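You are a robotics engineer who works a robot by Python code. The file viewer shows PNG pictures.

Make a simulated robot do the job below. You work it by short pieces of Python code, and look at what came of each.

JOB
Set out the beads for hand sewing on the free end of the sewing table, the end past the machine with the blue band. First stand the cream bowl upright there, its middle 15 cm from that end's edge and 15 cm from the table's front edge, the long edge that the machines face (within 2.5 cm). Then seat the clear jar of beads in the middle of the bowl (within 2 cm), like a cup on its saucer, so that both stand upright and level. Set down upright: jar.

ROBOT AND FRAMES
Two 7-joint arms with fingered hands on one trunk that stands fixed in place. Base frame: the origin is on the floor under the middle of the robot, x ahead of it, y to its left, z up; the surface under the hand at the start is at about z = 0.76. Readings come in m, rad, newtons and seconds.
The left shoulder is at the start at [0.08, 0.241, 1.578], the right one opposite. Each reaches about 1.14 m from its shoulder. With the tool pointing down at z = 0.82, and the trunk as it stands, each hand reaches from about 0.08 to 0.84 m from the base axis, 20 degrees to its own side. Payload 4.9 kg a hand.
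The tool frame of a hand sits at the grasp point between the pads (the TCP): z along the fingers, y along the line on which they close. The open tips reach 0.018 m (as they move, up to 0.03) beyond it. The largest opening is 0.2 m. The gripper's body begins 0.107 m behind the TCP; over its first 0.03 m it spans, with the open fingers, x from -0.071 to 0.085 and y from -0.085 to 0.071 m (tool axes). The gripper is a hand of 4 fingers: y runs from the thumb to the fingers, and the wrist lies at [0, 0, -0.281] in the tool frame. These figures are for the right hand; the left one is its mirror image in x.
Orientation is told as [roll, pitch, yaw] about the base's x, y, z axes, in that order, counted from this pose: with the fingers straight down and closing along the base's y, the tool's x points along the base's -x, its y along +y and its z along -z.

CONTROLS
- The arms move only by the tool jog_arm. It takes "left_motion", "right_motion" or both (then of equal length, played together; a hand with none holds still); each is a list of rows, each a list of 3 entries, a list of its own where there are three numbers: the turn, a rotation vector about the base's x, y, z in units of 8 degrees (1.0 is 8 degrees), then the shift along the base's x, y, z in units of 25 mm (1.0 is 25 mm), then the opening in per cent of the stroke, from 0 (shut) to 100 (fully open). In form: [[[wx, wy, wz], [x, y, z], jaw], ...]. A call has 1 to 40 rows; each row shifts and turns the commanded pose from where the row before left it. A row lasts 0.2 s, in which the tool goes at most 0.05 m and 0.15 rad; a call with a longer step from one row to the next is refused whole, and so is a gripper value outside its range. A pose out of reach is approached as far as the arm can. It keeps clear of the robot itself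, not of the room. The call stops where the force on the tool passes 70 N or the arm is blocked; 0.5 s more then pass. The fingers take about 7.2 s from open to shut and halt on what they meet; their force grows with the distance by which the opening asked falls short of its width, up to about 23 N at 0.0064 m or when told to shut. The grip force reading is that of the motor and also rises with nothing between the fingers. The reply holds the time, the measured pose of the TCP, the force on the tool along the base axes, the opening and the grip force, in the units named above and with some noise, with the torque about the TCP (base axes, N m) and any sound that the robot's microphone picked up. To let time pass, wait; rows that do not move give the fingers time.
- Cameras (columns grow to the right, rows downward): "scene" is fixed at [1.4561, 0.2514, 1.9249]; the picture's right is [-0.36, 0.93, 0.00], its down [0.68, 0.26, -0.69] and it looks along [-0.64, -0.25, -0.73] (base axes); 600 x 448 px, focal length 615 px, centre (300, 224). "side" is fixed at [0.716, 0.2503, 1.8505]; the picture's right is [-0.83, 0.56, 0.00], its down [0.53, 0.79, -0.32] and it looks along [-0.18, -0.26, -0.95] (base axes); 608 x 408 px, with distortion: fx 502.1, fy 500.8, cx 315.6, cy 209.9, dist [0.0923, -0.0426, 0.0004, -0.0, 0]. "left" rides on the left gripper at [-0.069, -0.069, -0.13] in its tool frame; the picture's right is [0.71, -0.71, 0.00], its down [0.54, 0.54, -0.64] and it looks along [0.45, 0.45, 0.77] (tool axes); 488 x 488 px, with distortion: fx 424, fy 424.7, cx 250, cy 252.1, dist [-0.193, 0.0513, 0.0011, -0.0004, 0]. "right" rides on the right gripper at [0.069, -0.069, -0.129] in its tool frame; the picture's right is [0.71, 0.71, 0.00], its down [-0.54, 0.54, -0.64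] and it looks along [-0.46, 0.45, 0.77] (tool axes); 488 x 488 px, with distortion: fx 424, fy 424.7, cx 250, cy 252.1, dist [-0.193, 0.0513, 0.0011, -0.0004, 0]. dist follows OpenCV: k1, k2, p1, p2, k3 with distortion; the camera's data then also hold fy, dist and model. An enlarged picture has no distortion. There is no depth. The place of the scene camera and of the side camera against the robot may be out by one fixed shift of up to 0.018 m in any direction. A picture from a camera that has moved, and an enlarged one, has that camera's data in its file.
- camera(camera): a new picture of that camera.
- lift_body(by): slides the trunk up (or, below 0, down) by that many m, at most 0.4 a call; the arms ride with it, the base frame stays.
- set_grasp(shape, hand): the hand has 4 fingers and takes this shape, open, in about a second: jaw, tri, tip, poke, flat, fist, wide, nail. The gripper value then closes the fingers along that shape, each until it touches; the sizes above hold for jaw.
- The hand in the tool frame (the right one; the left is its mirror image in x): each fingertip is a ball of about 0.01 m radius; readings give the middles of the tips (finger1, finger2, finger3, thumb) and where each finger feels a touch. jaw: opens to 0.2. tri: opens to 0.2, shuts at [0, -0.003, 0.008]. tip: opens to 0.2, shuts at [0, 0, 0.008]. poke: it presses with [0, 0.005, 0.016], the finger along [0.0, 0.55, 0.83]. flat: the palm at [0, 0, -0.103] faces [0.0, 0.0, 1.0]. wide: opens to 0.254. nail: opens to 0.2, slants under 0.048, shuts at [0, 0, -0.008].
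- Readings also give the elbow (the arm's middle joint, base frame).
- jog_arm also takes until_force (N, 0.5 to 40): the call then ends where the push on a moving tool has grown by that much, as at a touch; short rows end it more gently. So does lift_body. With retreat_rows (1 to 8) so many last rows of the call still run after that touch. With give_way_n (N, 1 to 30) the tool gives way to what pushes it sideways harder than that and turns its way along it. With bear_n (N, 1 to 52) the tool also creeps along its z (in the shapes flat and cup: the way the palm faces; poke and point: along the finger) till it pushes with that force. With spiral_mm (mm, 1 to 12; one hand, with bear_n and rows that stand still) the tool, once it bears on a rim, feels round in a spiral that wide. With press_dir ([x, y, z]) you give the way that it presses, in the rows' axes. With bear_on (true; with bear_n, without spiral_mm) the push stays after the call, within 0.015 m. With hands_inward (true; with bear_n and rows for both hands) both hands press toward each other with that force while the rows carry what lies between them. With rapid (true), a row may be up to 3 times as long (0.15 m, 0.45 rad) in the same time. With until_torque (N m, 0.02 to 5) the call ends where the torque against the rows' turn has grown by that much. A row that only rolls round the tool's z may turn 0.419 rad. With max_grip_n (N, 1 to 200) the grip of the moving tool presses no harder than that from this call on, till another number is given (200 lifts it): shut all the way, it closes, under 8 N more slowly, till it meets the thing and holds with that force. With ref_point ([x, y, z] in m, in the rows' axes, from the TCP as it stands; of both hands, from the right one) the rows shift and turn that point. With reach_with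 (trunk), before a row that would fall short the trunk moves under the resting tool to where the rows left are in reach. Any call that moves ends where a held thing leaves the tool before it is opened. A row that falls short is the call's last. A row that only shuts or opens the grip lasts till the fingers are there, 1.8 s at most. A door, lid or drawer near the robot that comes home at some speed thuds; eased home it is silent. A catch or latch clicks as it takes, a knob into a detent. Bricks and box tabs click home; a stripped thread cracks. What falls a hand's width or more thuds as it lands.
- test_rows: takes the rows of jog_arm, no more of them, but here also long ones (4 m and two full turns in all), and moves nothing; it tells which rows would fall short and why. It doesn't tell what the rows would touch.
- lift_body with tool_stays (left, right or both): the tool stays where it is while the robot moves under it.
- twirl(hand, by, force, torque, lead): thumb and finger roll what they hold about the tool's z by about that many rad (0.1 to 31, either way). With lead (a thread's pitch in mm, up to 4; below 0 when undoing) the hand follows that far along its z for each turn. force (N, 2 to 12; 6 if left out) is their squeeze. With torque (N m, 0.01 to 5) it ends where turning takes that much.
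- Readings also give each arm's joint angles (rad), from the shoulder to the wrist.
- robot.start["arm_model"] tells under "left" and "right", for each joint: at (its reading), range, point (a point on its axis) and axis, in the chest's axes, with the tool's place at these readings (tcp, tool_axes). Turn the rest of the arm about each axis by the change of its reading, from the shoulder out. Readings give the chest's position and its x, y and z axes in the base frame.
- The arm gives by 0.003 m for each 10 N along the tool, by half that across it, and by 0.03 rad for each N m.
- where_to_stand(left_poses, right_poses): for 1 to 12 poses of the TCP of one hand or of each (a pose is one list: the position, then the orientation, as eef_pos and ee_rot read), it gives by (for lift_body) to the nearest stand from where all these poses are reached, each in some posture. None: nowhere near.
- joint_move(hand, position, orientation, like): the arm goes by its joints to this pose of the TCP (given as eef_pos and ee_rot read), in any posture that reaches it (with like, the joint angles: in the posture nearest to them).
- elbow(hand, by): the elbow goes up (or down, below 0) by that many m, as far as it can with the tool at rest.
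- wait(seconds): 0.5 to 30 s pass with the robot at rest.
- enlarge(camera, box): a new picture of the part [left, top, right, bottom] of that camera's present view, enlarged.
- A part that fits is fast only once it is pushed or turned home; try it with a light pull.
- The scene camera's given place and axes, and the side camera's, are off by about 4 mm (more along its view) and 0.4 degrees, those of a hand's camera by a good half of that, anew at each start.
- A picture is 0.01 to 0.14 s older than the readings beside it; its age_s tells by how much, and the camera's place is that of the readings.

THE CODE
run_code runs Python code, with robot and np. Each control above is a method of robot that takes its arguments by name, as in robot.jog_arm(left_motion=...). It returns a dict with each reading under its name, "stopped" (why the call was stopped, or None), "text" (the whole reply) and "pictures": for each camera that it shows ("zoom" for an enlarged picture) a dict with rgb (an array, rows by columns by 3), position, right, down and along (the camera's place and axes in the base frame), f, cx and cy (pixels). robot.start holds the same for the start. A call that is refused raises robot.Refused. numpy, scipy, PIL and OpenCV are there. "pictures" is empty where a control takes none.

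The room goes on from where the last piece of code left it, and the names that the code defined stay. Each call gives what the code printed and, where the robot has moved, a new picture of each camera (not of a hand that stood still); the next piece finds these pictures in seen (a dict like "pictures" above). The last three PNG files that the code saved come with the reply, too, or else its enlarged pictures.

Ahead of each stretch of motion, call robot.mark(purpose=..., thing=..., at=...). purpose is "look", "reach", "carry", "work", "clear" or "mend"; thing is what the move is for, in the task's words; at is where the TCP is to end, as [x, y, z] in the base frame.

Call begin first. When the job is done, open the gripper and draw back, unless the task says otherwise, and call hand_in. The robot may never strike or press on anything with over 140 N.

Request:
begin()

```text
The code runs in /workdir/runs/start0.
t: 0.0
left_eef_pos: [0.622, 0.3405, 1.0068]
left_ee_rot: [-0.001, 0.001, 0.0]
left_wrist_force: [0.0, 0.1, 0.6]
left_wrist_torque: [0.01, 0.02, 0.0]
left_width: 0.1998
left_finger_force: 0.1
left_shape: jaw
left_fingertips: [[-0.1103, -0.0008, 0.008], [0.0, 0.1092, 0.0078], [0.1097, 0.0001, 0.0071], [0.0, -0.1102, 0.0075]]
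left_joint angles: [0.136, 0.255, 0.056, 1.747, -0.016, -1.998, 1.374]
left_elbow: [0.2293, 0.2624, 1.156]
right_eef_pos: [0.7194, -0.2335, 1.1041]
right_ee_rot: [0.0, 0.001, 0.0]
right_wrist_force: [0.8, 0.5, 0.4]
right_wrist_torque: [-0.04, 0.0, -0.02]
right_width: 0.2
right_finger_force: 0.1
right_shape: jaw
right_fingertips: [[0.1092, 0.0001, 0.0073], [0.0008, 0.1094, 0.008], [-0.1094, -0.0002, 0.0076], [0.0002, -0.1098, 0.0088]]
right_joint angles: [-0.557, 0.656, 0.812, 1.59, -0.511, -2.018, -1.95]
right_elbow: [0.349, -0.1125, 1.2419]
trunk travel left (down, up): [-0.596, 0.244]
chest position: [0.0058, -0.0004, 1.5772]
chest axes: [[1.0, -0.0002, -0.0043], [0.0002, 1.0, -0.0007], [0.0043, 0.0007, 1.0]]
at 0 s; pictures: scene, right, left, side
```

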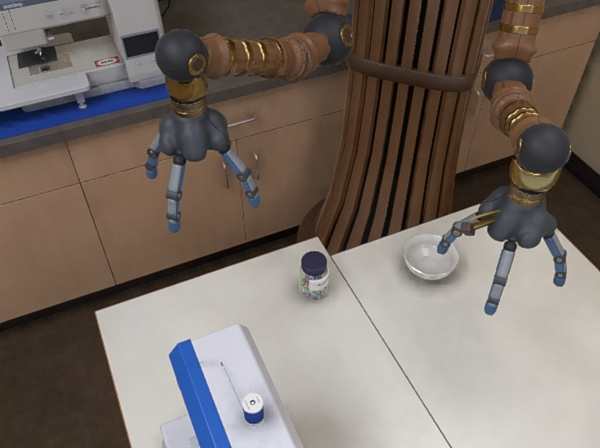

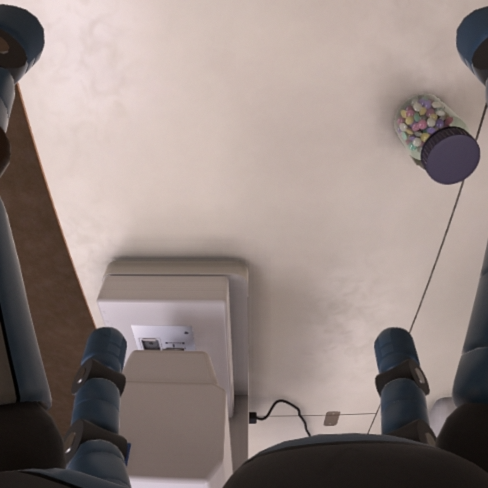

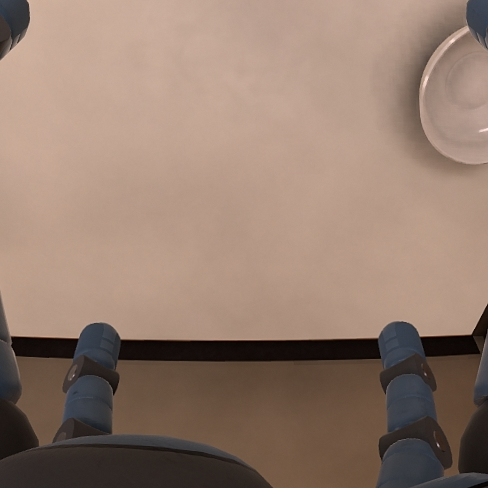

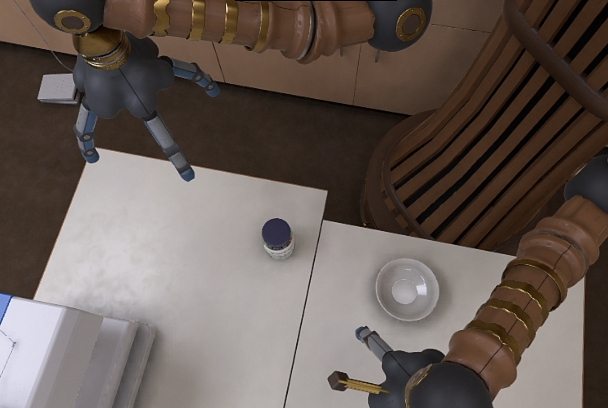

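```python
from PIL import Image
import cv2
print(robot.start.keys())
P0=robot.start['pictures']
for k,v in P0.items():
    print(k,{a:(b if a!='rgb' else b.shape) for a,b in v.items()})
print(robot.start['arm_model'])
def save(rgb,name,s=1):
    im=Image.fromarray(np.asarray(rgb).astype(np.uint8))
    if s!=1: im=im.resize((int(im.width*s),int(im.height*s)),Image.LANCZOS)
    im.save(name)
save(P0['scene']['rgb'],'scene.png',2)
save(P0['side']['rgb'],'side.png',2)
save(P0['right']['rgb'],'right.png',2)
```

```text
dict_keys(['stopped', 'text', 't', 'left_eef_pos', 'left_ee_rot', 'left_wrist_force', 'left_wrist_torque', 'left_width', 'left_finger_force', 'left_shape', 'left_fingertips', 'left_joint angles', 'left_elbow', 'right_eef_pos', 'right_ee_rot', 'right_wrist_force', 'right_wrist_torque', 'right_width', 'right_finger_force', 'right_shape', 'right_fingertips', 'right_joint angles', 'right_elbow', 'trunk travel left (down, up)', 'chest position', 'chest axes', 'pictures', 'arm_model'])
scene {'position': array([1.4561, 0.2514, 1.9249]), 'right': array([-0.3579,  0.9337,  0.    ]), 'down': array([ 0.6788,  0.2602, -0.6867]), 'along': array([-0.6412, -0.2458, -0.727 ]), 'f': 615.4, 'cx': 300.0, 'cy': 224.0, 'age_s': 0.097, 'rgb': (448, 600, 3)}
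right {'position': array([ 0.6505, -0.3039,  1.2322]), 'right': array([-0.7066,  0.7076,  0.0009]), 'down': array([0.5431, 0.5416, 0.6416]), 'along': array([ 0.4535,  0.4539, -0.767 ]), 'f': 424.0, 'cx': 250.0, 'cy': 252.1, 'fy': 424.7, 'dist': array([-0.193 ,  0.0513,  0.0011, -0.0004,  0.    ]), 'model': 'radial', 'age_s': 0.092, 'rgb': (488, 488, 3)}
left {'position': array([0.6902, 0.2716, 1.1356]), 'right': array([-7.071e-01, -7.071e-01,  2.000e-04]), 'down': array([-0.5421,  0.5422,  0.642 ]), 'along': array([-0.454 ,  0.4538, -0.7668]), 'f': 424.0, 'cx': 250.0, 'cy': 252.1, 'fy': 424.7, 'dist': array([-0.193 ,  0.0513,  0.0011, -0.0004,  0.    ]), 'model': 'radial', 'age_s': 0.103, 'rgb': (488, 488, 3)}
side {'position': array([0.716 , 0.2503, 1.8505]), 'right': array([-0.8304,  0.5571,  0.    ]), 'down': array([ 0.5284,  0.7877, -0.3166]), 'along': array([-0.1764, -0.2629, -0.9485]), 'f': 502.1, 'cx': 315.6, 'cy': 209.9, 'fy': 500.8, 'dist': array([ 0.0923, -0.0426,  0.0004, -0.    ,  0.    ]), 'model': 'radial', 'age_s': 0.113, 'rgb': (408, 608, 3)}
{'left': {'at': [0.13614, 0.25517, 0.0562, 1.74638, -0.01484, -1.9977, 1.37392], 'range': [[-1.8675, 1.8675], [-1.15192, 2.16421], [-2.56563, 2.56563], [0.03491, 2.56563], [-2.86234, 2.86234], [-2.00713, 2.00713], [-3.00197, 3.00197]], 'point': [[0.0727, 0.2398, 0.1109], [0.0731, 0.2399, 0.0006], [0.1073, 0.2446, -0.129], [0.2261, 0.2632, -0.421], [0.3608, 0.2894, -0.4029], [0.6105, 0.3393, -0.2847], [0.611, 0.3393, -0.3547]], 'axis': [[-0.0043, -0.0007, 1.0], [0.1357, -0.9908, -0.0001], [-0.2542, -0.0349, 0.9665], [0.1892, -0.9818, 0.0143], [-0.8895, -0.1775, -0.4211], [0.1953, -0.9807, 0.0009], [-0.0078, -0.0007, 1.0]], 'slides': [False, False, False, False, False, False, False], 'tcp': [0.6127, 0.3394, -0.5654], 'tool_axes':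 [[-1.0, 0.0002, -0.0078], [0.0002, 1.0, 0.0007], [0.0078, 0.0007, -1.0]]}, 'right': {'at': [-0.55693, 0.65572, 0.81071, 1.59017, -0.51173, -2.01812, -1.94866], 'range': [[-1.8675, 1.8675], [-1.15192, 2.16421], [-2.56563, 2.56563], [0.03491, 2.56563], [-2.86234, 2.86234], [-2.00713, 2.00713], [-3.00197, 3.00197]], 'point': [[0.0727, -0.2421, 0.1106], [0.0731, -0.242, 0.0003], [0.143, -0.1987, -0.1057], [0.3411, -0.1111, -0.3355], [0.4736, -0.142, -0.3099], [0.7079, -0.2355, -0.1868], [0.7084, -0.2355, -0.2567]], 'axis': [[0.0043, 0.0007, -1.0], [0.5286, -0.8488, 0.0017], [0.521, 0.3229, -0.7901], [-0.1215, -0.8882, -0.4431], [0.8346, -0.333, 0.4387], [-0.369, -0.9294, -0.0035], [0.0077, 0.0007, -1.0]], 'slides': [False, False, False, False, False, False, False], 'tcp': [0.7101, -0.2353, -0.4675], 'tool_axes': [[-1.0, 0.0, -0.0077], [0.0, 1.0, 0.0007], [0.0077, 0.0007, -1.0]]}}
at 0 s; pictures: scene.png, side.png, right.png
```

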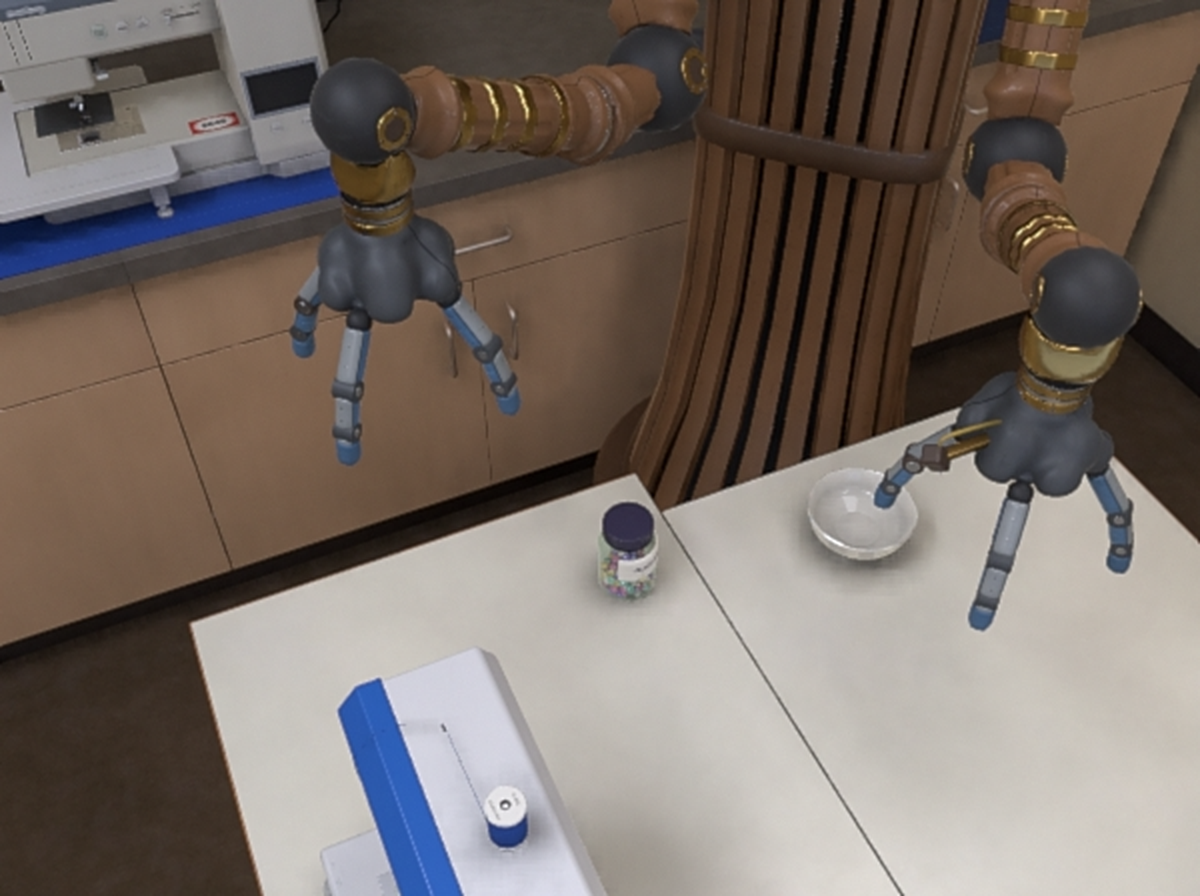

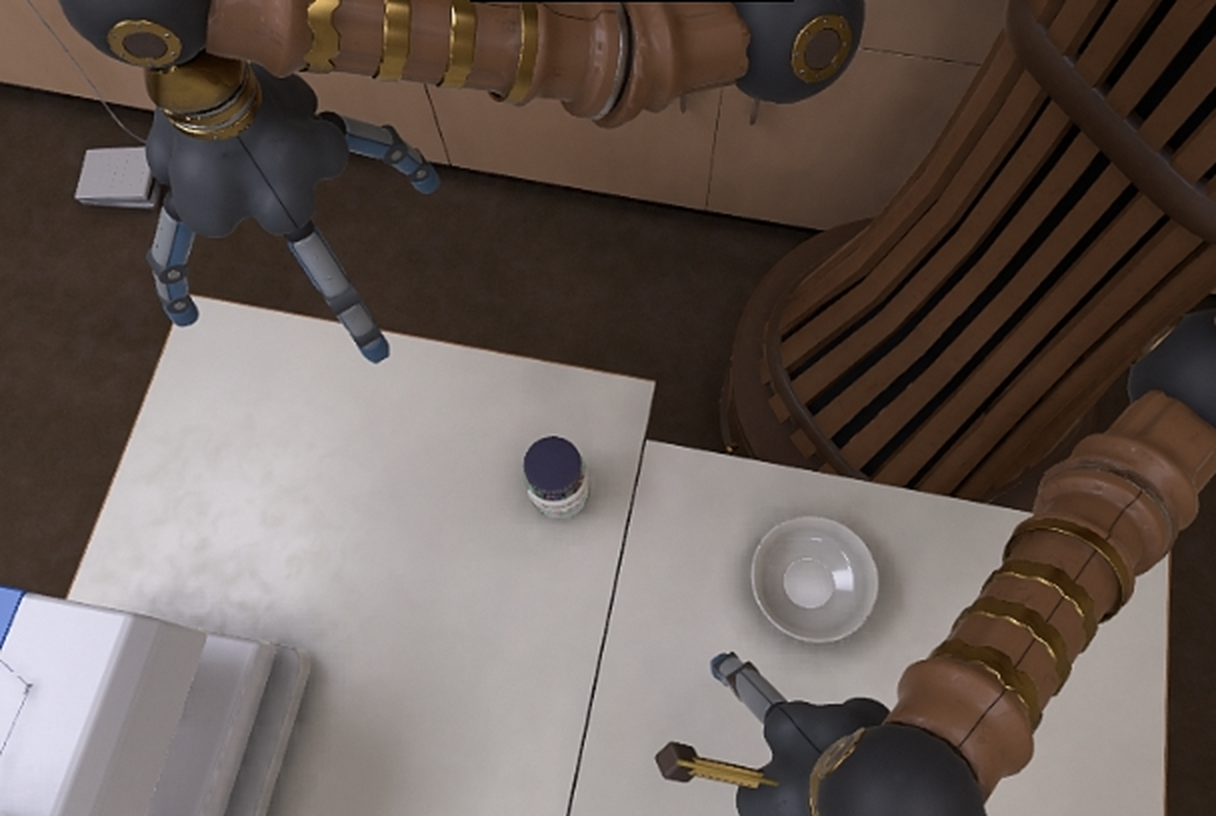

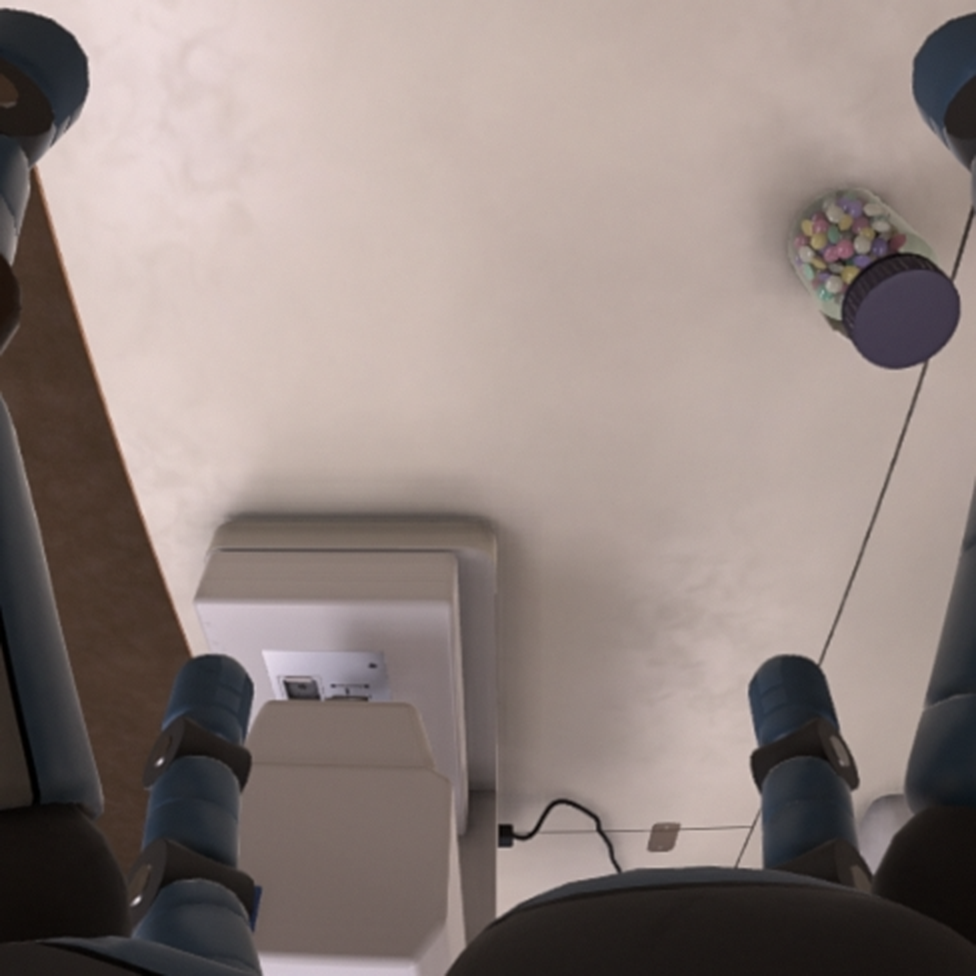

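```python
def ray(c,u,v):
    fx=c['f']; fy=c.get('fy',fx)
    if 'dist' in c and c['dist'] is not None:
        K=np.array([[fx,0,c['cx']],[0,fy,c['cy']],[0,0,1.]])
        x,y=cv2.undistortPointsIter(np.array([[[u,v]]],float),K,np.array(c['dist'],float),None,None,(3,100,1e-9))[0,0]
    else:
        x=(u-c['cx'])/fx;y=(v-c['cy'])/fy
    d=np.array(c['right'])*x+np.array(c['down'])*y+np.array(c['along'])
    return np.array(c['position']),d/np.linalg.norm(d)
def onz(c,u,v,z):
    o,d=ray(c,u,v); return o+d*(z-o[2])/d[2]
def proj(c,p):
    p=np.atleast_2d(p)-np.array(c['position'])
    X=p@np.array(c['right']);Y=p@np.array(c['down']);Z=p@np.array(c['along'])
    x=X/Z;y=Y/Z
    if 'dist' in c and c['dist'] is not None:
        k1,k2,p1,p2,k3=c['dist'];r2=x*x+y*y
        f=1+k1*r2+k2*r2*r2+k3*r2**3
        x,y=x*f+2*p1*x*y+p2*(r2+2*x*x),y*f+p1*(r2+2*y*y)+2*p2*x*y
    return np.stack([x*c['f']+c['cx'],y*c.get('fy',c['f'])+c['cy']],-1)
def tri(obs):
    A=np.zeros((3,3));b=np.zeros(3)
    R=[ray(*o) for o in obs]
    for o,d in R:
        M=np.eye(3)-np.outer(d,d);A+=M;b+=M@o
    p=np.linalg.solve(A,b)
    return p,[np.linalg.norm(np.cross(p-o,d)) for o,d in R]
sc,sd,rc,lc=P0['scene'],P0['side'],P0['right'],P0['left']
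np.set_printoptions(precision=4,suppress=True)
print('corner', onz(sc,95.5,312,.76), onz(sd,94,147.5,.76))
print('corner2', onz(sc,317.5,237,.76), onz(sd,327,190.5,.76), tri([(sc,317.5,237),(sd,327,190.5)]))
print('front', onz(sc,130,447,.76), onz(sd,34,298,.76), onz(rc,18,85,.76), onz(rc,95,326,.76))
print('jar top',tri([(sc,314,262),(sd,276.5,232),(rc,452,159)]))
print('bowl',tri([(sc,431,255),(sd,407.5,289)]))
Z={}
for nm,cam,box in [('sb','scene',[390,220,480,300]),('db','side',[362,245,452,335]),('sj','scene',[275,230,355,310])]:
    r=robot.enlarge(camera=cam,box=box); Z[nm]=r['pictures']['zoom']; print({a:(b if a!='rgb' else b.shape) for a,b in Z[nm].items()})
```

```text
corner [ 0.8559 -0.4811  0.76  ] [ 0.8589 -0.4705  0.76  ]
corner2 [ 0.4553 -0.0844  0.76  ] [ 0.4647 -0.0767  0.76  ] (array([ 0.4674, -0.0768,  0.7729]), [np.float64(0.003755803583221899), np.float64(0.003755803583222003)])
front [ 1.1023 -0.2374  0.76  ] [ 1.1164 -0.22    0.76  ] [ 0.941  -0.3973  0.76  ] [ 1.2425 -0.0982  0.76  ]
jar top (array([ 0.6309, -0.0307,  0.8726]), [np.float64(0.004951405951106454), np.float64(0.006927405717682794), np.float64(0.008705644061867449)])
bowl (array([0.463 , 0.2067, 0.8177]), [np.float64(0.0045942824248370855), np.float64(0.004594282424837076)])
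{'position': array([1.4561, 0.2514, 1.9249]), 'right': array([-0.3579,  0.9337,  0.    ]), 'down': array([ 0.6788,  0.2602, -0.6867]), 'along': array([-0.6412, -0.2458, -0.727 ]), 'f': 3446.4, 'cx': -456.0, 'cy': 22.4, 'age_s': 0.097, 'rgb': (448, 600, 3)}
{'position': array([0.716 , 0.2503, 1.8505]), 'right': array([-0.8304,  0.5571,  0.    ]), 'down': array([ 0.5284,  0.7877, -0.3166]), 'along': array([-0.1764, -0.2629, -0.9485]), 'f': 2293.8, 'cx': -110.9, 'cy': -159.8, 'age_s': 0.113, 'rgb': (410, 608, 3)}
{'position': array([1.4561, 0.2514, 1.9249]), 'right': array([-0.3579,  0.9337,  0.    ]), 'down': array([ 0.6788,  0.2602, -0.6867]), 'along': array([-0.6412, -0.2458, -0.727 ]), 'f': 3446.4, 'cx': 216.0, 'cy': -33.6, 'age_s': 0.097, 'rgb': (448, 600, 3)}
at 0 s; pictures: 002_zoom.png, 003_zoom.png, 004_zoom.png
```

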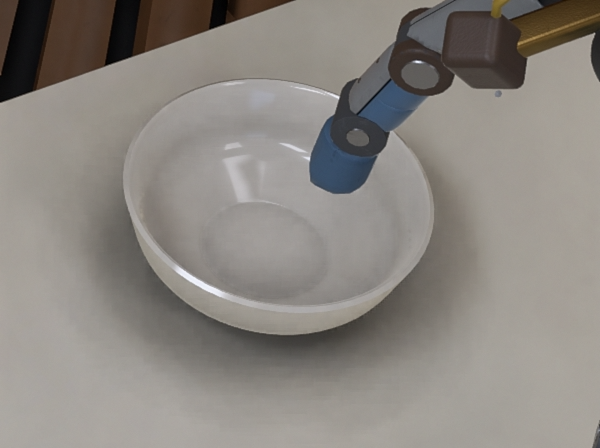

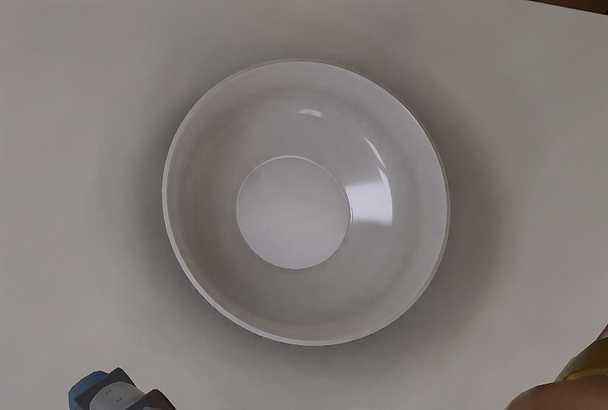

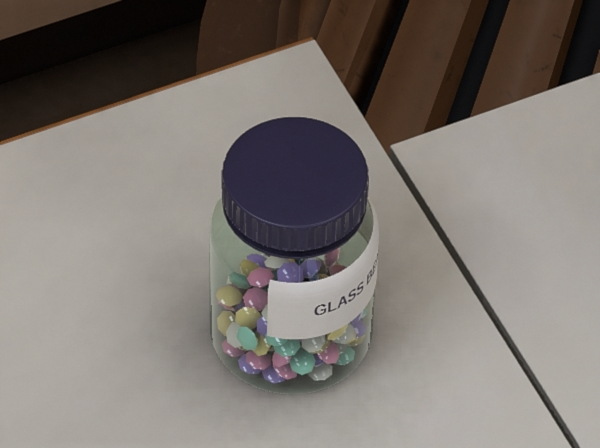

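```python
def zoom(nm,cam,box):
    r=robot.enlarge(camera=cam,box=box); Z[nm]=r['pictures']['zoom']; return Z[nm]
zoom('dj','side',[240,200,320,280]);zoom('rj','right',[380,85,488,193]);zoom('lb','left',[338,20,488,170])
for k in ['dj','rj','lb']: print({a:(b if a!='rgb' else b.shape) for a,b in Z[k].items()})
```

```text
{'position': array([0.716 , 0.2503, 1.8505]), 'right': array([-0.8304,  0.5571,  0.    ]), 'down': array([ 0.5284,  0.7877, -0.3166]), 'along': array([-0.1764, -0.2629, -0.9485]), 'f': 2567.1, 'cx': 485.5, 'cy': 50.8, 'age_s': 0.113, 'rgb': (410, 608, 3)}
{'position': array([ 0.6505, -0.3039,  1.2322]), 'right': array([-0.7066,  0.7076,  0.0009]), 'down': array([0.5431, 0.5416, 0.6416]), 'along': array([ 0.4535,  0.4539, -0.767 ]), 'f': 1588.8, 'cx': -498.6, 'cy': 703.2, 'age_s': 0.092, 'rgb': (488, 488, 3)}
{'position': array([0.6902, 0.2716, 1.1356]), 'right': array([-0.7071, -0.7071,  0.0002]), 'down': array([-0.5421,  0.5422,  0.642 ]), 'along': array([-0.454 ,  0.4538, -0.7668]), 'f': 1135.1, 'cx': -239.5, 'cy': 709.9, 'age_s': 0.103, 'rgb': (488, 488, 3)}
at 0 s; pictures: 005_zoom.png, 006_zoom.png, 007_zoom.png
```

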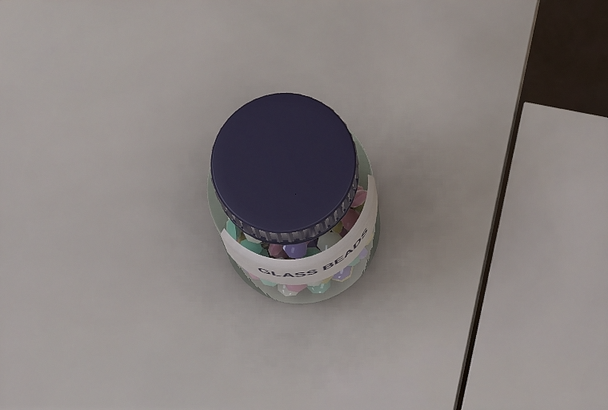

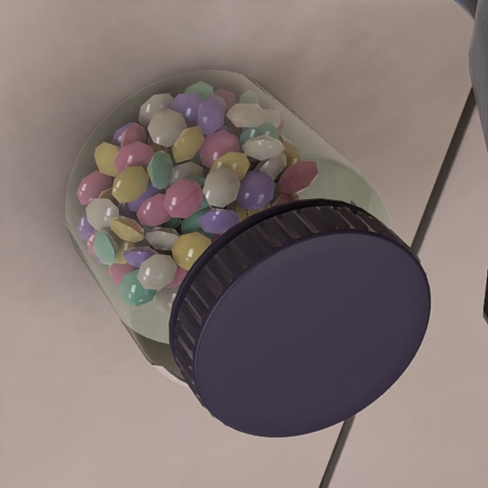

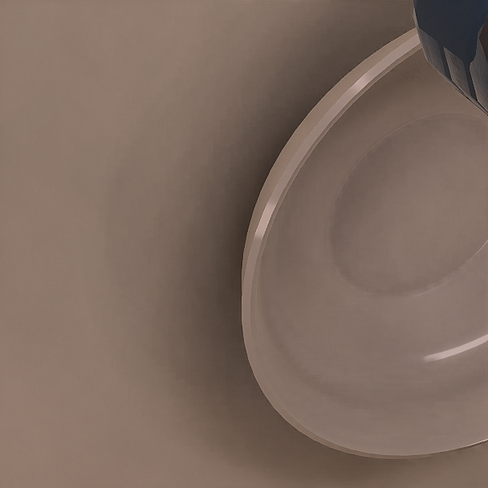

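```python
zoom('sc','scene',[70,280,170,355]);zoom('dc','side',[55,120,155,187]);zoom('sm','scene',[120,300,320,448])
for k in ['sc','dc','sm']: print({a:(b if a!='rgb' else b.shape) for a,b in Z[k].items()})
```

```text
{'position': array([1.4561, 0.2514, 1.9249]), 'right': array([-0.3579,  0.9337,  0.    ]), 'down': array([ 0.6788,  0.2602, -0.6867]), 'along': array([-0.6412, -0.2458, -0.727 ]), 'f': 3676.2, 'cx': 1375.2, 'cy': -334.5, 'age_s': 0.097, 'rgb': (448, 600, 3)}
{'position': array([0.716 , 0.2503, 1.8505]), 'right': array([-0.8304,  0.5571,  0.    ]), 'down': array([ 0.5284,  0.7877, -0.3166]), 'along': array([-0.1764, -0.2629, -0.9485]), 'f': 3088.0, 'cx': 1577.3, 'cy': 548.4, 'age_s': 0.113, 'rgb': (410, 608, 3)}
{'position': array([1.4561, 0.2514, 1.9249]), 'right': array([-0.3579,  0.9337,  0.    ]), 'down': array([ 0.6788,  0.2602, -0.6867]), 'along': array([-0.6412, -0.2458, -0.727 ]), 'f': 1846.3, 'cx': 540.0, 'cy': -224.0, 'age_s': 0.097, 'rgb': (448, 600, 3)}
at 0 s; pictures: 008_zoom.png, 009_zoom.png, 010_zoom.png
```

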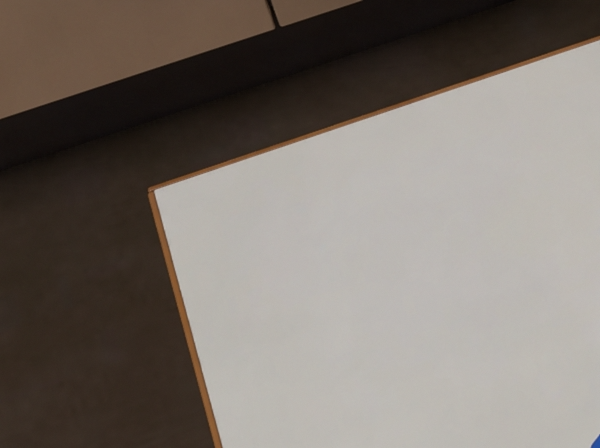

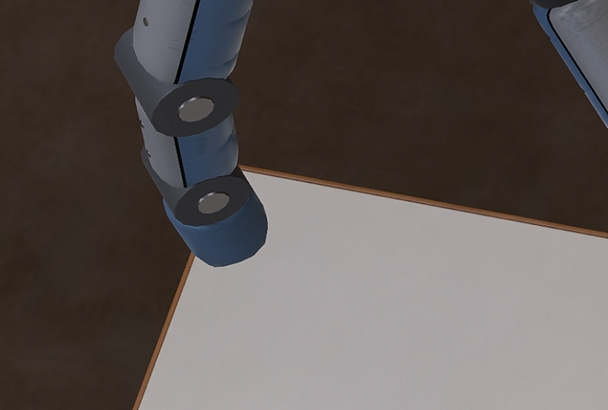

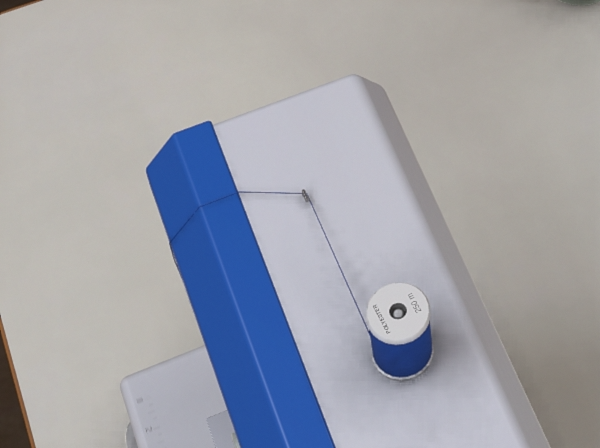

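```python
from scipy.spatial.transform import Rotation as Rot
from PIL import ImageDraw
R0=np.diag([-1.,1,-1])
def toolR(rot): return Rot.from_euler('xyz',rot).as_matrix()@R0
S=robot.start
def tips(r,h): return np.array(r[h+'_eef_pos'])+np.array(r[h+'_fingertips'])@toolR(r[h+'_ee_rot']).T
TZ={}
for cam,c in (('scene',sc),('side',sd)):
    ims=[]
    for h in ('right','left'):
        for i,t in enumerate(tips(S,h)):
            u,v=proj(c,t)[0]
            H,W=c['rgb'].shape[:2]
            if not(20<u<W-20 and 20<v<H-20): continue
            box=[max(0,u-50),max(0,v-34),min(W,u+50),min(H,v+34)]
            z=robot.enlarge(camera=cam,box=[int(b) for b in box])['pictures']['zoom']
            TZ[(cam,h,i)]=z
            uu,vv=proj(z,t)[0]
            im=Image.fromarray(z['rgb']);d=ImageDraw.Draw(im)
            rr=0.01*z['f']/((t-z['position'])@z['along'])
            d.ellipse([uu-rr,vv-rr,uu+rr,vv+rr],outline='red');d.point([uu,vv],fill='red')
            im=im.crop((int(uu)-100,int(vv)-100,int(uu)+100,int(vv)+100)).resize((300,300))
            ImageDraw.Draw(im).text((3,3),f'{cam} {h} {i}',fill='yellow')
            ims.append(im); print(cam,h,i,t,uu,vv,rr)
    M=Image.new('RGB',(1200,600))
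    for k,im in enumerate(ims): M.paste(im,((k%4)*300,(k//4)*300))
    M.save(cam+'_tips.png')
```

```text
scene right 0 [ 0.6102 -0.2334  1.0969] 305.8957210474426 228.9157614537275 29.224962910128536
scene right 1 [ 0.7186 -0.1241  1.0961] 301.99314679993785 227.69766115826926 31.622170101888308
scene right 2 [ 0.8288 -0.2337  1.0964] 305.4349691878632 225.52385939954414 32.85834754967109
scene right 3 [ 0.7192 -0.3433  1.0953] 300.9162711941541 224.29684353344453 30.222567102572665
scene left 0 [0.7323 0.3397 0.9987] 302.158133691114 226.93928225158663 33.09499453942046
scene left 1 [0.622  0.4497 0.9989] 324.0317506119302 226.50542827537532 33.88514795432027
scene left 2 [0.5123 0.3406 0.9998] 302.13715036437634 228.37369750170544 29.404687389788524
scene left 3 [0.622  0.2303 0.9994] 302.8831947281634 226.39435240407332 30.445670976842514
side right 0 [ 0.6102 -0.2334  1.0969] 307.3553030567575 207.44532609907594 35.28195123797468
side right 1 [ 0.7186 -0.1241  1.0961] 306.2554421525607 205.31815752785363 37.23447945308616
side right 2 [ 0.8288 -0.2337  1.0964] 301.9002136918407 209.02026944859904 37.04384489084412
side right 3 [ 0.7192 -0.3433  1.0953] 303.41686854852196 206.55421853812572 34.87032238116605
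side left 2 [0.5123 0.3406 0.9998] 310.28369020413305 206.46231898259475 37.20412884532021
side left 3 [0.622  0.2303 0.9994] 306.0397300385301 211.46253875786044 36.842291237729754
at 0 s; pictures: scene_tips.png, side_tips.png
```

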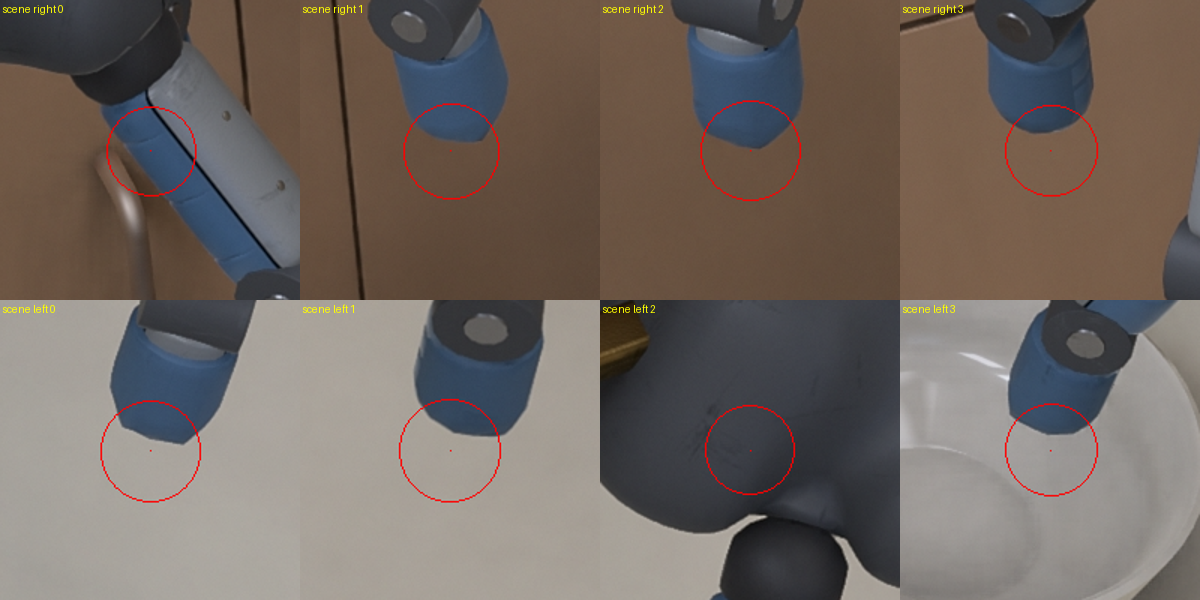

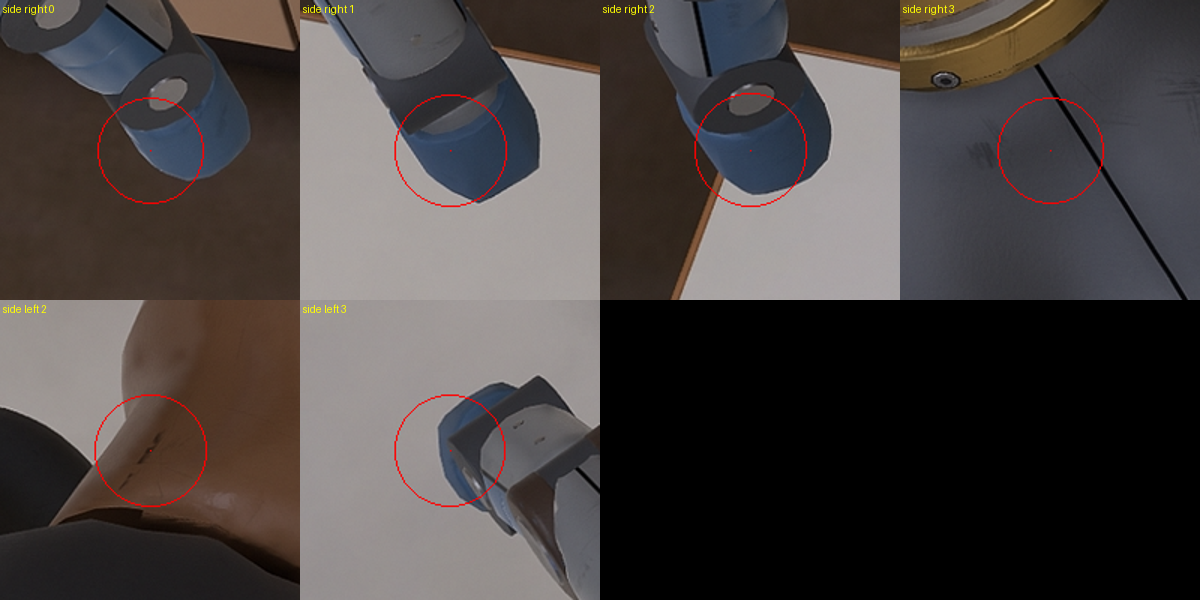

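```python
from scipy.ndimage import map_coordinates, gaussian_filter
from scipy.optimize import least_squares
def edge_pts(c,a,b,n=15,w=4,mode='grad'):
    g=gaussian_filter(c['rgb'].astype(float)[...,2],0.6)
    a=np.array(a,float);b=np.array(b,float);t=(b-a)/np.linalg.norm(b-a);nn=np.array([-t[1],t[0]])
    out=[]
    for s in np.linspace(0,1,n):
        p=a+(b-a)*s;ss=np.arange(-w,w,0.1)
        pr=np.mean([map_coordinates(g,[(p+t*k)[1]+ss*nn[1],(p+t*k)[0]+ss*nn[0]],order=3,mode='nearest') for k in (-1,0,1)],0)
        i=np.argmax(abs(np.gradient(pr))) if mode=='grad' else np.argmin(pr)
        out.append(p+ss[i]*nn+0.5)
    return np.array(out)
L={'front':[('scene',sc,edge_pts(sc,(98,318),(130,444))),('side',sd,edge_pts(sd,(83,168),(35,295))),('right',rc,edge_pts(rc,(20,90),(94,320)))],
   'end':[('scene',sc,edge_pts(sc,(102,310),(310,239))),('side',sd,edge_pts(sd,(104,149),(160,159),6)),('side',sd,edge_pts(sd,(200,166.5),(322,189.5),10))],
   'seam':[('scene',sc,edge_pts(sc,(336,262),(449,444),mode='min')),('side',sd,edge_pts(sd,(321,226),(285,404),mode='min')),('right',rc,edge_pts(rc,(461,188),(413,322),mode='min'))]}
for k,v in L.items():
    for nm,c,p in v:
        q=np.array([onz(c,*x,.76) for x in p])[:,:2]
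        m=q.mean(0);u,s,vt=np.linalg.svd(q-m);d=vt[0]*np.sign(vt[0][1])
        print(k,nm,m,np.degrees(np.arctan2(d[1],d[0])),s[1]/np.sqrt(len(q)))
C={'cap':[('scene',Z['sj'],[(222,172),(368,172),(295,117),(295,227)]),('side',Z['dj'],[(211,163),(357,161),(284,93),(284,233)]),('right',Z['rj'],[(193,355),(431,300),(275,437),(350,232),(380,395)])],
   'rim':[('scene',Z['sb'],[(123,180),(434,212),(255,78),(300,312)]),('side',Z['db'],[(162,200),(450,205),(300,59),(310,346)]),('left',Z['lb'],[(242,300),(400,458),(300,431),(262,200),(360,73)])],
   'floor':[('scene',Z['sb'],[(201,245),(328,252),(255,202),(270,297)]),('side',Z['db'],[(236,210),(352,212),(294,156),(294,269)]),('left',Z['lb'],[(331,235),(385,297),(450,113),(487,242)])]}
TO={('scene','right',1):(152,90),('scene','right',2):(148,94),('scene','right',3):(141,86),('scene','left',0):(166,89),('scene','left',1):(173,84),('scene','left',3):(158,87),
    ('side','right',0):(194,124),('side','right',1):(180,142),('side','right',2):(170,136),('side','left',3):(196,142)}
def adj(c,dp,dr):
    c=dict(c);R=Rot.from_rotvec(dr).as_matrix()
    c['position']=np.array(c['position'])+dp
    for k in('right','down','along'): c[k]=R@np.array(c[k])
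    return c
names=['scene','side','right','left']
def unpack(x):
    E={n:(x[6*i:6*i+3]+(x[24:27] if i<2 else 0),x[6*i+3:6*i+6]) for i,n in enumerate(names)}
    return E,x[27:]
def res(x):
    E,g=unpack(x);r=[]
    for i in range(4):
        s=1 if i<2 else .6
        r+=list(x[6*i:6*i+3]/(0.004*s))+list(x[6*i+3:6*i+6]/(0.005*s))
    r+=list(x[24:27]/0.01)
    zt,cx,cy,th,wd=g[:5];r.append((zt-.76)/.004)
    ef=np.array([np.cos(th),np.sin(th)]);ee=np.array([-np.sin(th),np.cos(th)])
    for k,v in L.items():
        for nm,c,p in v:
            c2=adj(c,*E[nm]);q=np.array([onz(c2,*u,zt) for u in p[::2]])[:,:2]-[cx,cy]
            r+=list({'front':q@ee,'end':q@ef,'seam':q@ee-wd}[k]/0.0015)
    circ={'cap':(g[5],g[6],g[7],g[8]),'rim':(g[9],g[10],g[11],g[12]),'floor':(g[9],g[10],g[13],g[14])}
    for k,v in C.items():
        a,b,z,rad=circ[k]
        for nm,c,p in v:
            c2=adj(c,*E[nm]);q=np.array([onz(c2,*u,z) for u in p])[:,:2]-[a,b]
            r+=list((np.linalg.norm(q,axis=1)-rad)/0.0008)
    for k,uv in TO.items():
        z=TZ[k];t=tips(S,k[1])[k[2]];uu,vv=proj(z,t)[0]
        obs=np.array([int(uu)-100+uv[0]/1.5,int(vv)-100+uv[1]/1.5])
        r+=list((proj(adj(z,*E[k[0]]),t)[0]-obs)/6)
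    return np.array(r)
x0=np.r_[np.zeros(27),.76,.857,-.476,np.pi/4,.56,.63,-.03,.87,.028,.463,.207,.81,.067,.77,.028]
so=least_squares(res,x0,x_scale=0.01,diff_step=None)
E,g=unpack(so.x);print(E,so.x[24:27]);print(g,so.cost,len(so.fun));print(np.sqrt(np.diag(np.linalg.inv(so.jac.T@so.jac)))[27:])
print(np.round(so.fun,1))
```

```text
front scene [ 0.9896 -0.3475] 45.24273087540948 0.00017628775750624955
front side [ 1.01  -0.326] 44.85251932605413 0.00013193959703943994
front right [ 1.0727 -0.2656] 44.734399587326656 0.00019199102882611112
end scene [ 0.6617 -0.2912] 135.2272195460143 0.0001462737334793507
end side [ 0.7934 -0.4059] 134.77420303041532 6.810486539717788e-05
end side [ 0.5752 -0.1868] 134.91606337643273 0.0001557611673812769
seam scene [0.7119 0.1754] 45.084189157368556 0.00010592767161177144
seam side [0.6647 0.127 ] 44.848182314818615 0.00010601470290252302
seam right [0.7367 0.1881] 45.22326699639589 8.895139761428547e-05
{'scene': (array([ 0.0035, -0.004 , -0.0124]), array([ 0.0025, -0.0022, -0.0037])), 'side': (array([ 0.0043, -0.0061, -0.0117]), array([ 0.    , -0.0025,  0.0012])), 'right': (array([-0.0033, -0.0023,  0.0029]), array([-0.003 ,  0.0007,  0.    ])), 'left': (array([-0.0023,  0.0008,  0.0001]), array([ 0.0005,  0.0003, -0.0005]))} [ 0.0036 -0.0046 -0.0111]
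[ 0.7627  0.8675 -0.4706  0.7847  0.5575  0.6343 -0.0307  0.8679  0.0285
  0.47    0.2044  0.807   0.0648  0.77    0.0266] 14.454525066980402 150
[0.0021 0.0015 0.0018 0.0021 0.0015 0.0011 0.0008 0.0017 0.0002 0.0017
 0.001  0.0024 0.0003 0.0025 0.0003]
[-0.   0.2 -0.3  0.5 -0.4 -0.7  0.2 -0.4 -0.1  0.  -0.5  0.2 -1.4 -1.
  1.2 -1.   0.2  0.  -0.9  0.3  0.   0.2  0.1 -0.2  0.4 -0.5 -1.1  0.7
 -0.1 -0.  -0.1  0.1  0.1 -0.2 -0.   0.1 -0.  -0.  -0.1 -0.1 -0.1 -0.2
 -0.1 -0.2  0.4  0.3  0.4 -0.   0.3 -0.  -0.2 -0.1  0.3 -0.   0.1  0.2
 -0.1 -0.3 -0.2 -0.1 -0.1 -0.1  0.1 -0.   0.1  0.2 -0.  -0.  -0.  -0.1
 -0.1 -0.  -0.1 -0.1 -0.2 -0.1  0.1 -0.   0.1  0.1 -0.1 -0.1 -0.2 -0.1
 -0.1 -0.1  0.1 -0.   0.1  0.2  0.4  0.3  0.1  0.6 -0.2 -0.6 -0.   0.6
  0.3 -0.   0.5 -0.2  0.  -0.6 -0.5  0.  -0.2  0.2 -0.9  0.3 -0.4 -0.4
  0.2 -0.7  0.2 -0.   1.4  0.5  0.5  0.4 -0.9  0.1 -0.2  1.1 -0.1 -0.6
 -0.9  0.6 -0.   0.  -0.  -0.3 -0.2 -0.6  0.2  0.3 -0.1 -0.1 -0.7 -0.2
  0.3  0.2 -0.9 -0.1  0.4 -1.1  0.4 -0.7  1.   1.3]
at 0 s; pictures: none, as the robot has not moved
```

```python
SC=adj(sc,*E['scene']);SD=adj(sd,*E['side']);RC=adj(rc,*E['right']);LC=adj(lc,*E['left'])
zt=0.762
corner=np.array([0.8675,-0.4706-0.0025]);ef=np.array([1,1])/2**.5;ee=np.array([-1,1])/2**.5
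goal=corner+.15*ef+.15*ee;print(goal)
for p in [(110,260),(245,262)]:
    q=onz(RC,*p,zt);print('machine base',q,(q[:2]-corner)@ef,(q[:2]-corner)@ee)
q,e=tri([(SC,190,340),(SD,12,296)]);print('machine top',q,e,(q[:2]-corner)@ef)
print('table2',onz(SD,584,290,zt),onz(SD,583,400,zt),onz(SD,324,220,zt),onz(SD,510,255,zt),onz(SC,599,271,zt))
print('left cam edge',onz(LC,20,337,zt),onz(LC,470,335,zt),onz(LC,20,337,0),onz(LC,470,335,0))
bowl=np.array([.470,.2044]);jar=np.array([.6343,-.0307])
for yaw in (0,.4,-.4,.785):
    poses=[[*bowl,.80,0,0,yaw],[*bowl,.92,0,0,yaw],[*goal,.80,0,0,yaw],[*goal,.93,0,0,yaw],[*jar,.84,0,0,yaw],[*jar,.93,0,0,yaw]]
    r=robot.where_to_stand(right_poses=[[float(a) for a in p] for p in poses]);print(yaw,r['text'])
```

```text
[ 0.8675 -0.261 ]
machine base [ 1.086  -0.1666  0.762 ] 0.3712154342663863 0.06226044574373508
machine base [ 0.9447 -0.0201  0.762 ] 0.3749075671149162 0.26579523434952756
machine top [ 1.0251 -0.1017  1.0819] [np.float64(0.0007798545015490435), np.float64(0.0007798545015489165)] 0.37411090631676697
table2 [0.1544 0.4062 0.762 ] [0.3075 0.5619 0.762 ] [ 0.5209 -0.0239  0.762 ] [0.231  0.2656 0.762 ] [0.3383 0.5901 0.762 ]
left cam edge [0.5934 0.8545 0.762 ] [0.1228 0.3765 0.762 ] [0.4008 2.0413 0.    ] [-1.0296  0.5887  0.    ]
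0 by: -0.5
0.4 by: -0.5
-0.4 by: None
0.785 by: None
at 0 s; pictures: scene, side
```

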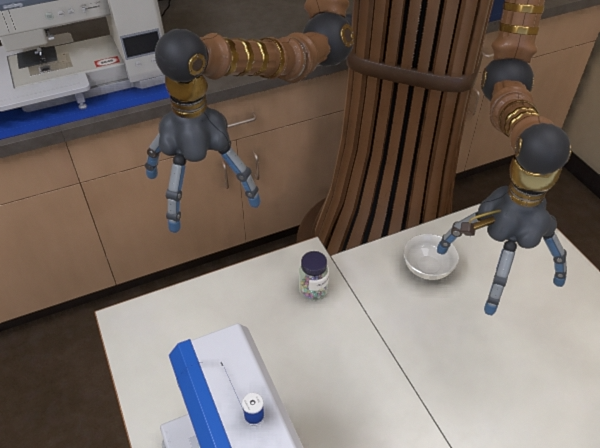

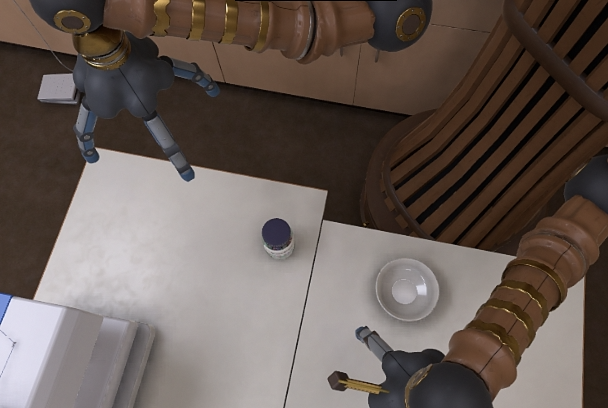

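```python
def wts(**k):
    k={a:[[float(x) for x in p] for p in b] for a,b in k.items()}
    return robot.where_to_stand(**k)['text']
for nm,p in [('bowl',[*bowl,.80]),('bowl up',[*bowl,.88]),('bowl up2',[*bowl,.92]),('goal',[*goal,.80]),('goal .85',[*goal,.85]),('goal up',[*goal,.92]),('jar',[*jar,.84]),('jar up',[*jar,.93])]:
    print(nm,wts(right_poses=[p+[0,0,0]]),'| left away',wts(right_poses=[p+[0,0,0]],left_poses=[[.5,.55,1.0,0,0,0]]),'| left hand',wts(left_poses=[p+[0,0,0]]))
```

```text
bowl by: -0.2 | left away by: -0.2 | left hand by: 0.0
bowl up by: -0.1 | left away by: -0.1 | left hand by: 0.0
bowl up2 by: -0.1 | left away by: -0.1 | left hand by: 0.0
goal by: -0.4 | left away by: -0.4 | left hand by: None
goal .85 by: -0.4 | left away by: -0.4 | left hand by: None
goal up by: -0.3 | left away by: -0.3 | left hand by: None
jar by: -0.1 | left away by: -0.1 | left hand by: -0.2
jar up by: 0.0 | left away by: 0.0 | left hand by: -0.1
at 0 s; pictures: scene, side
```

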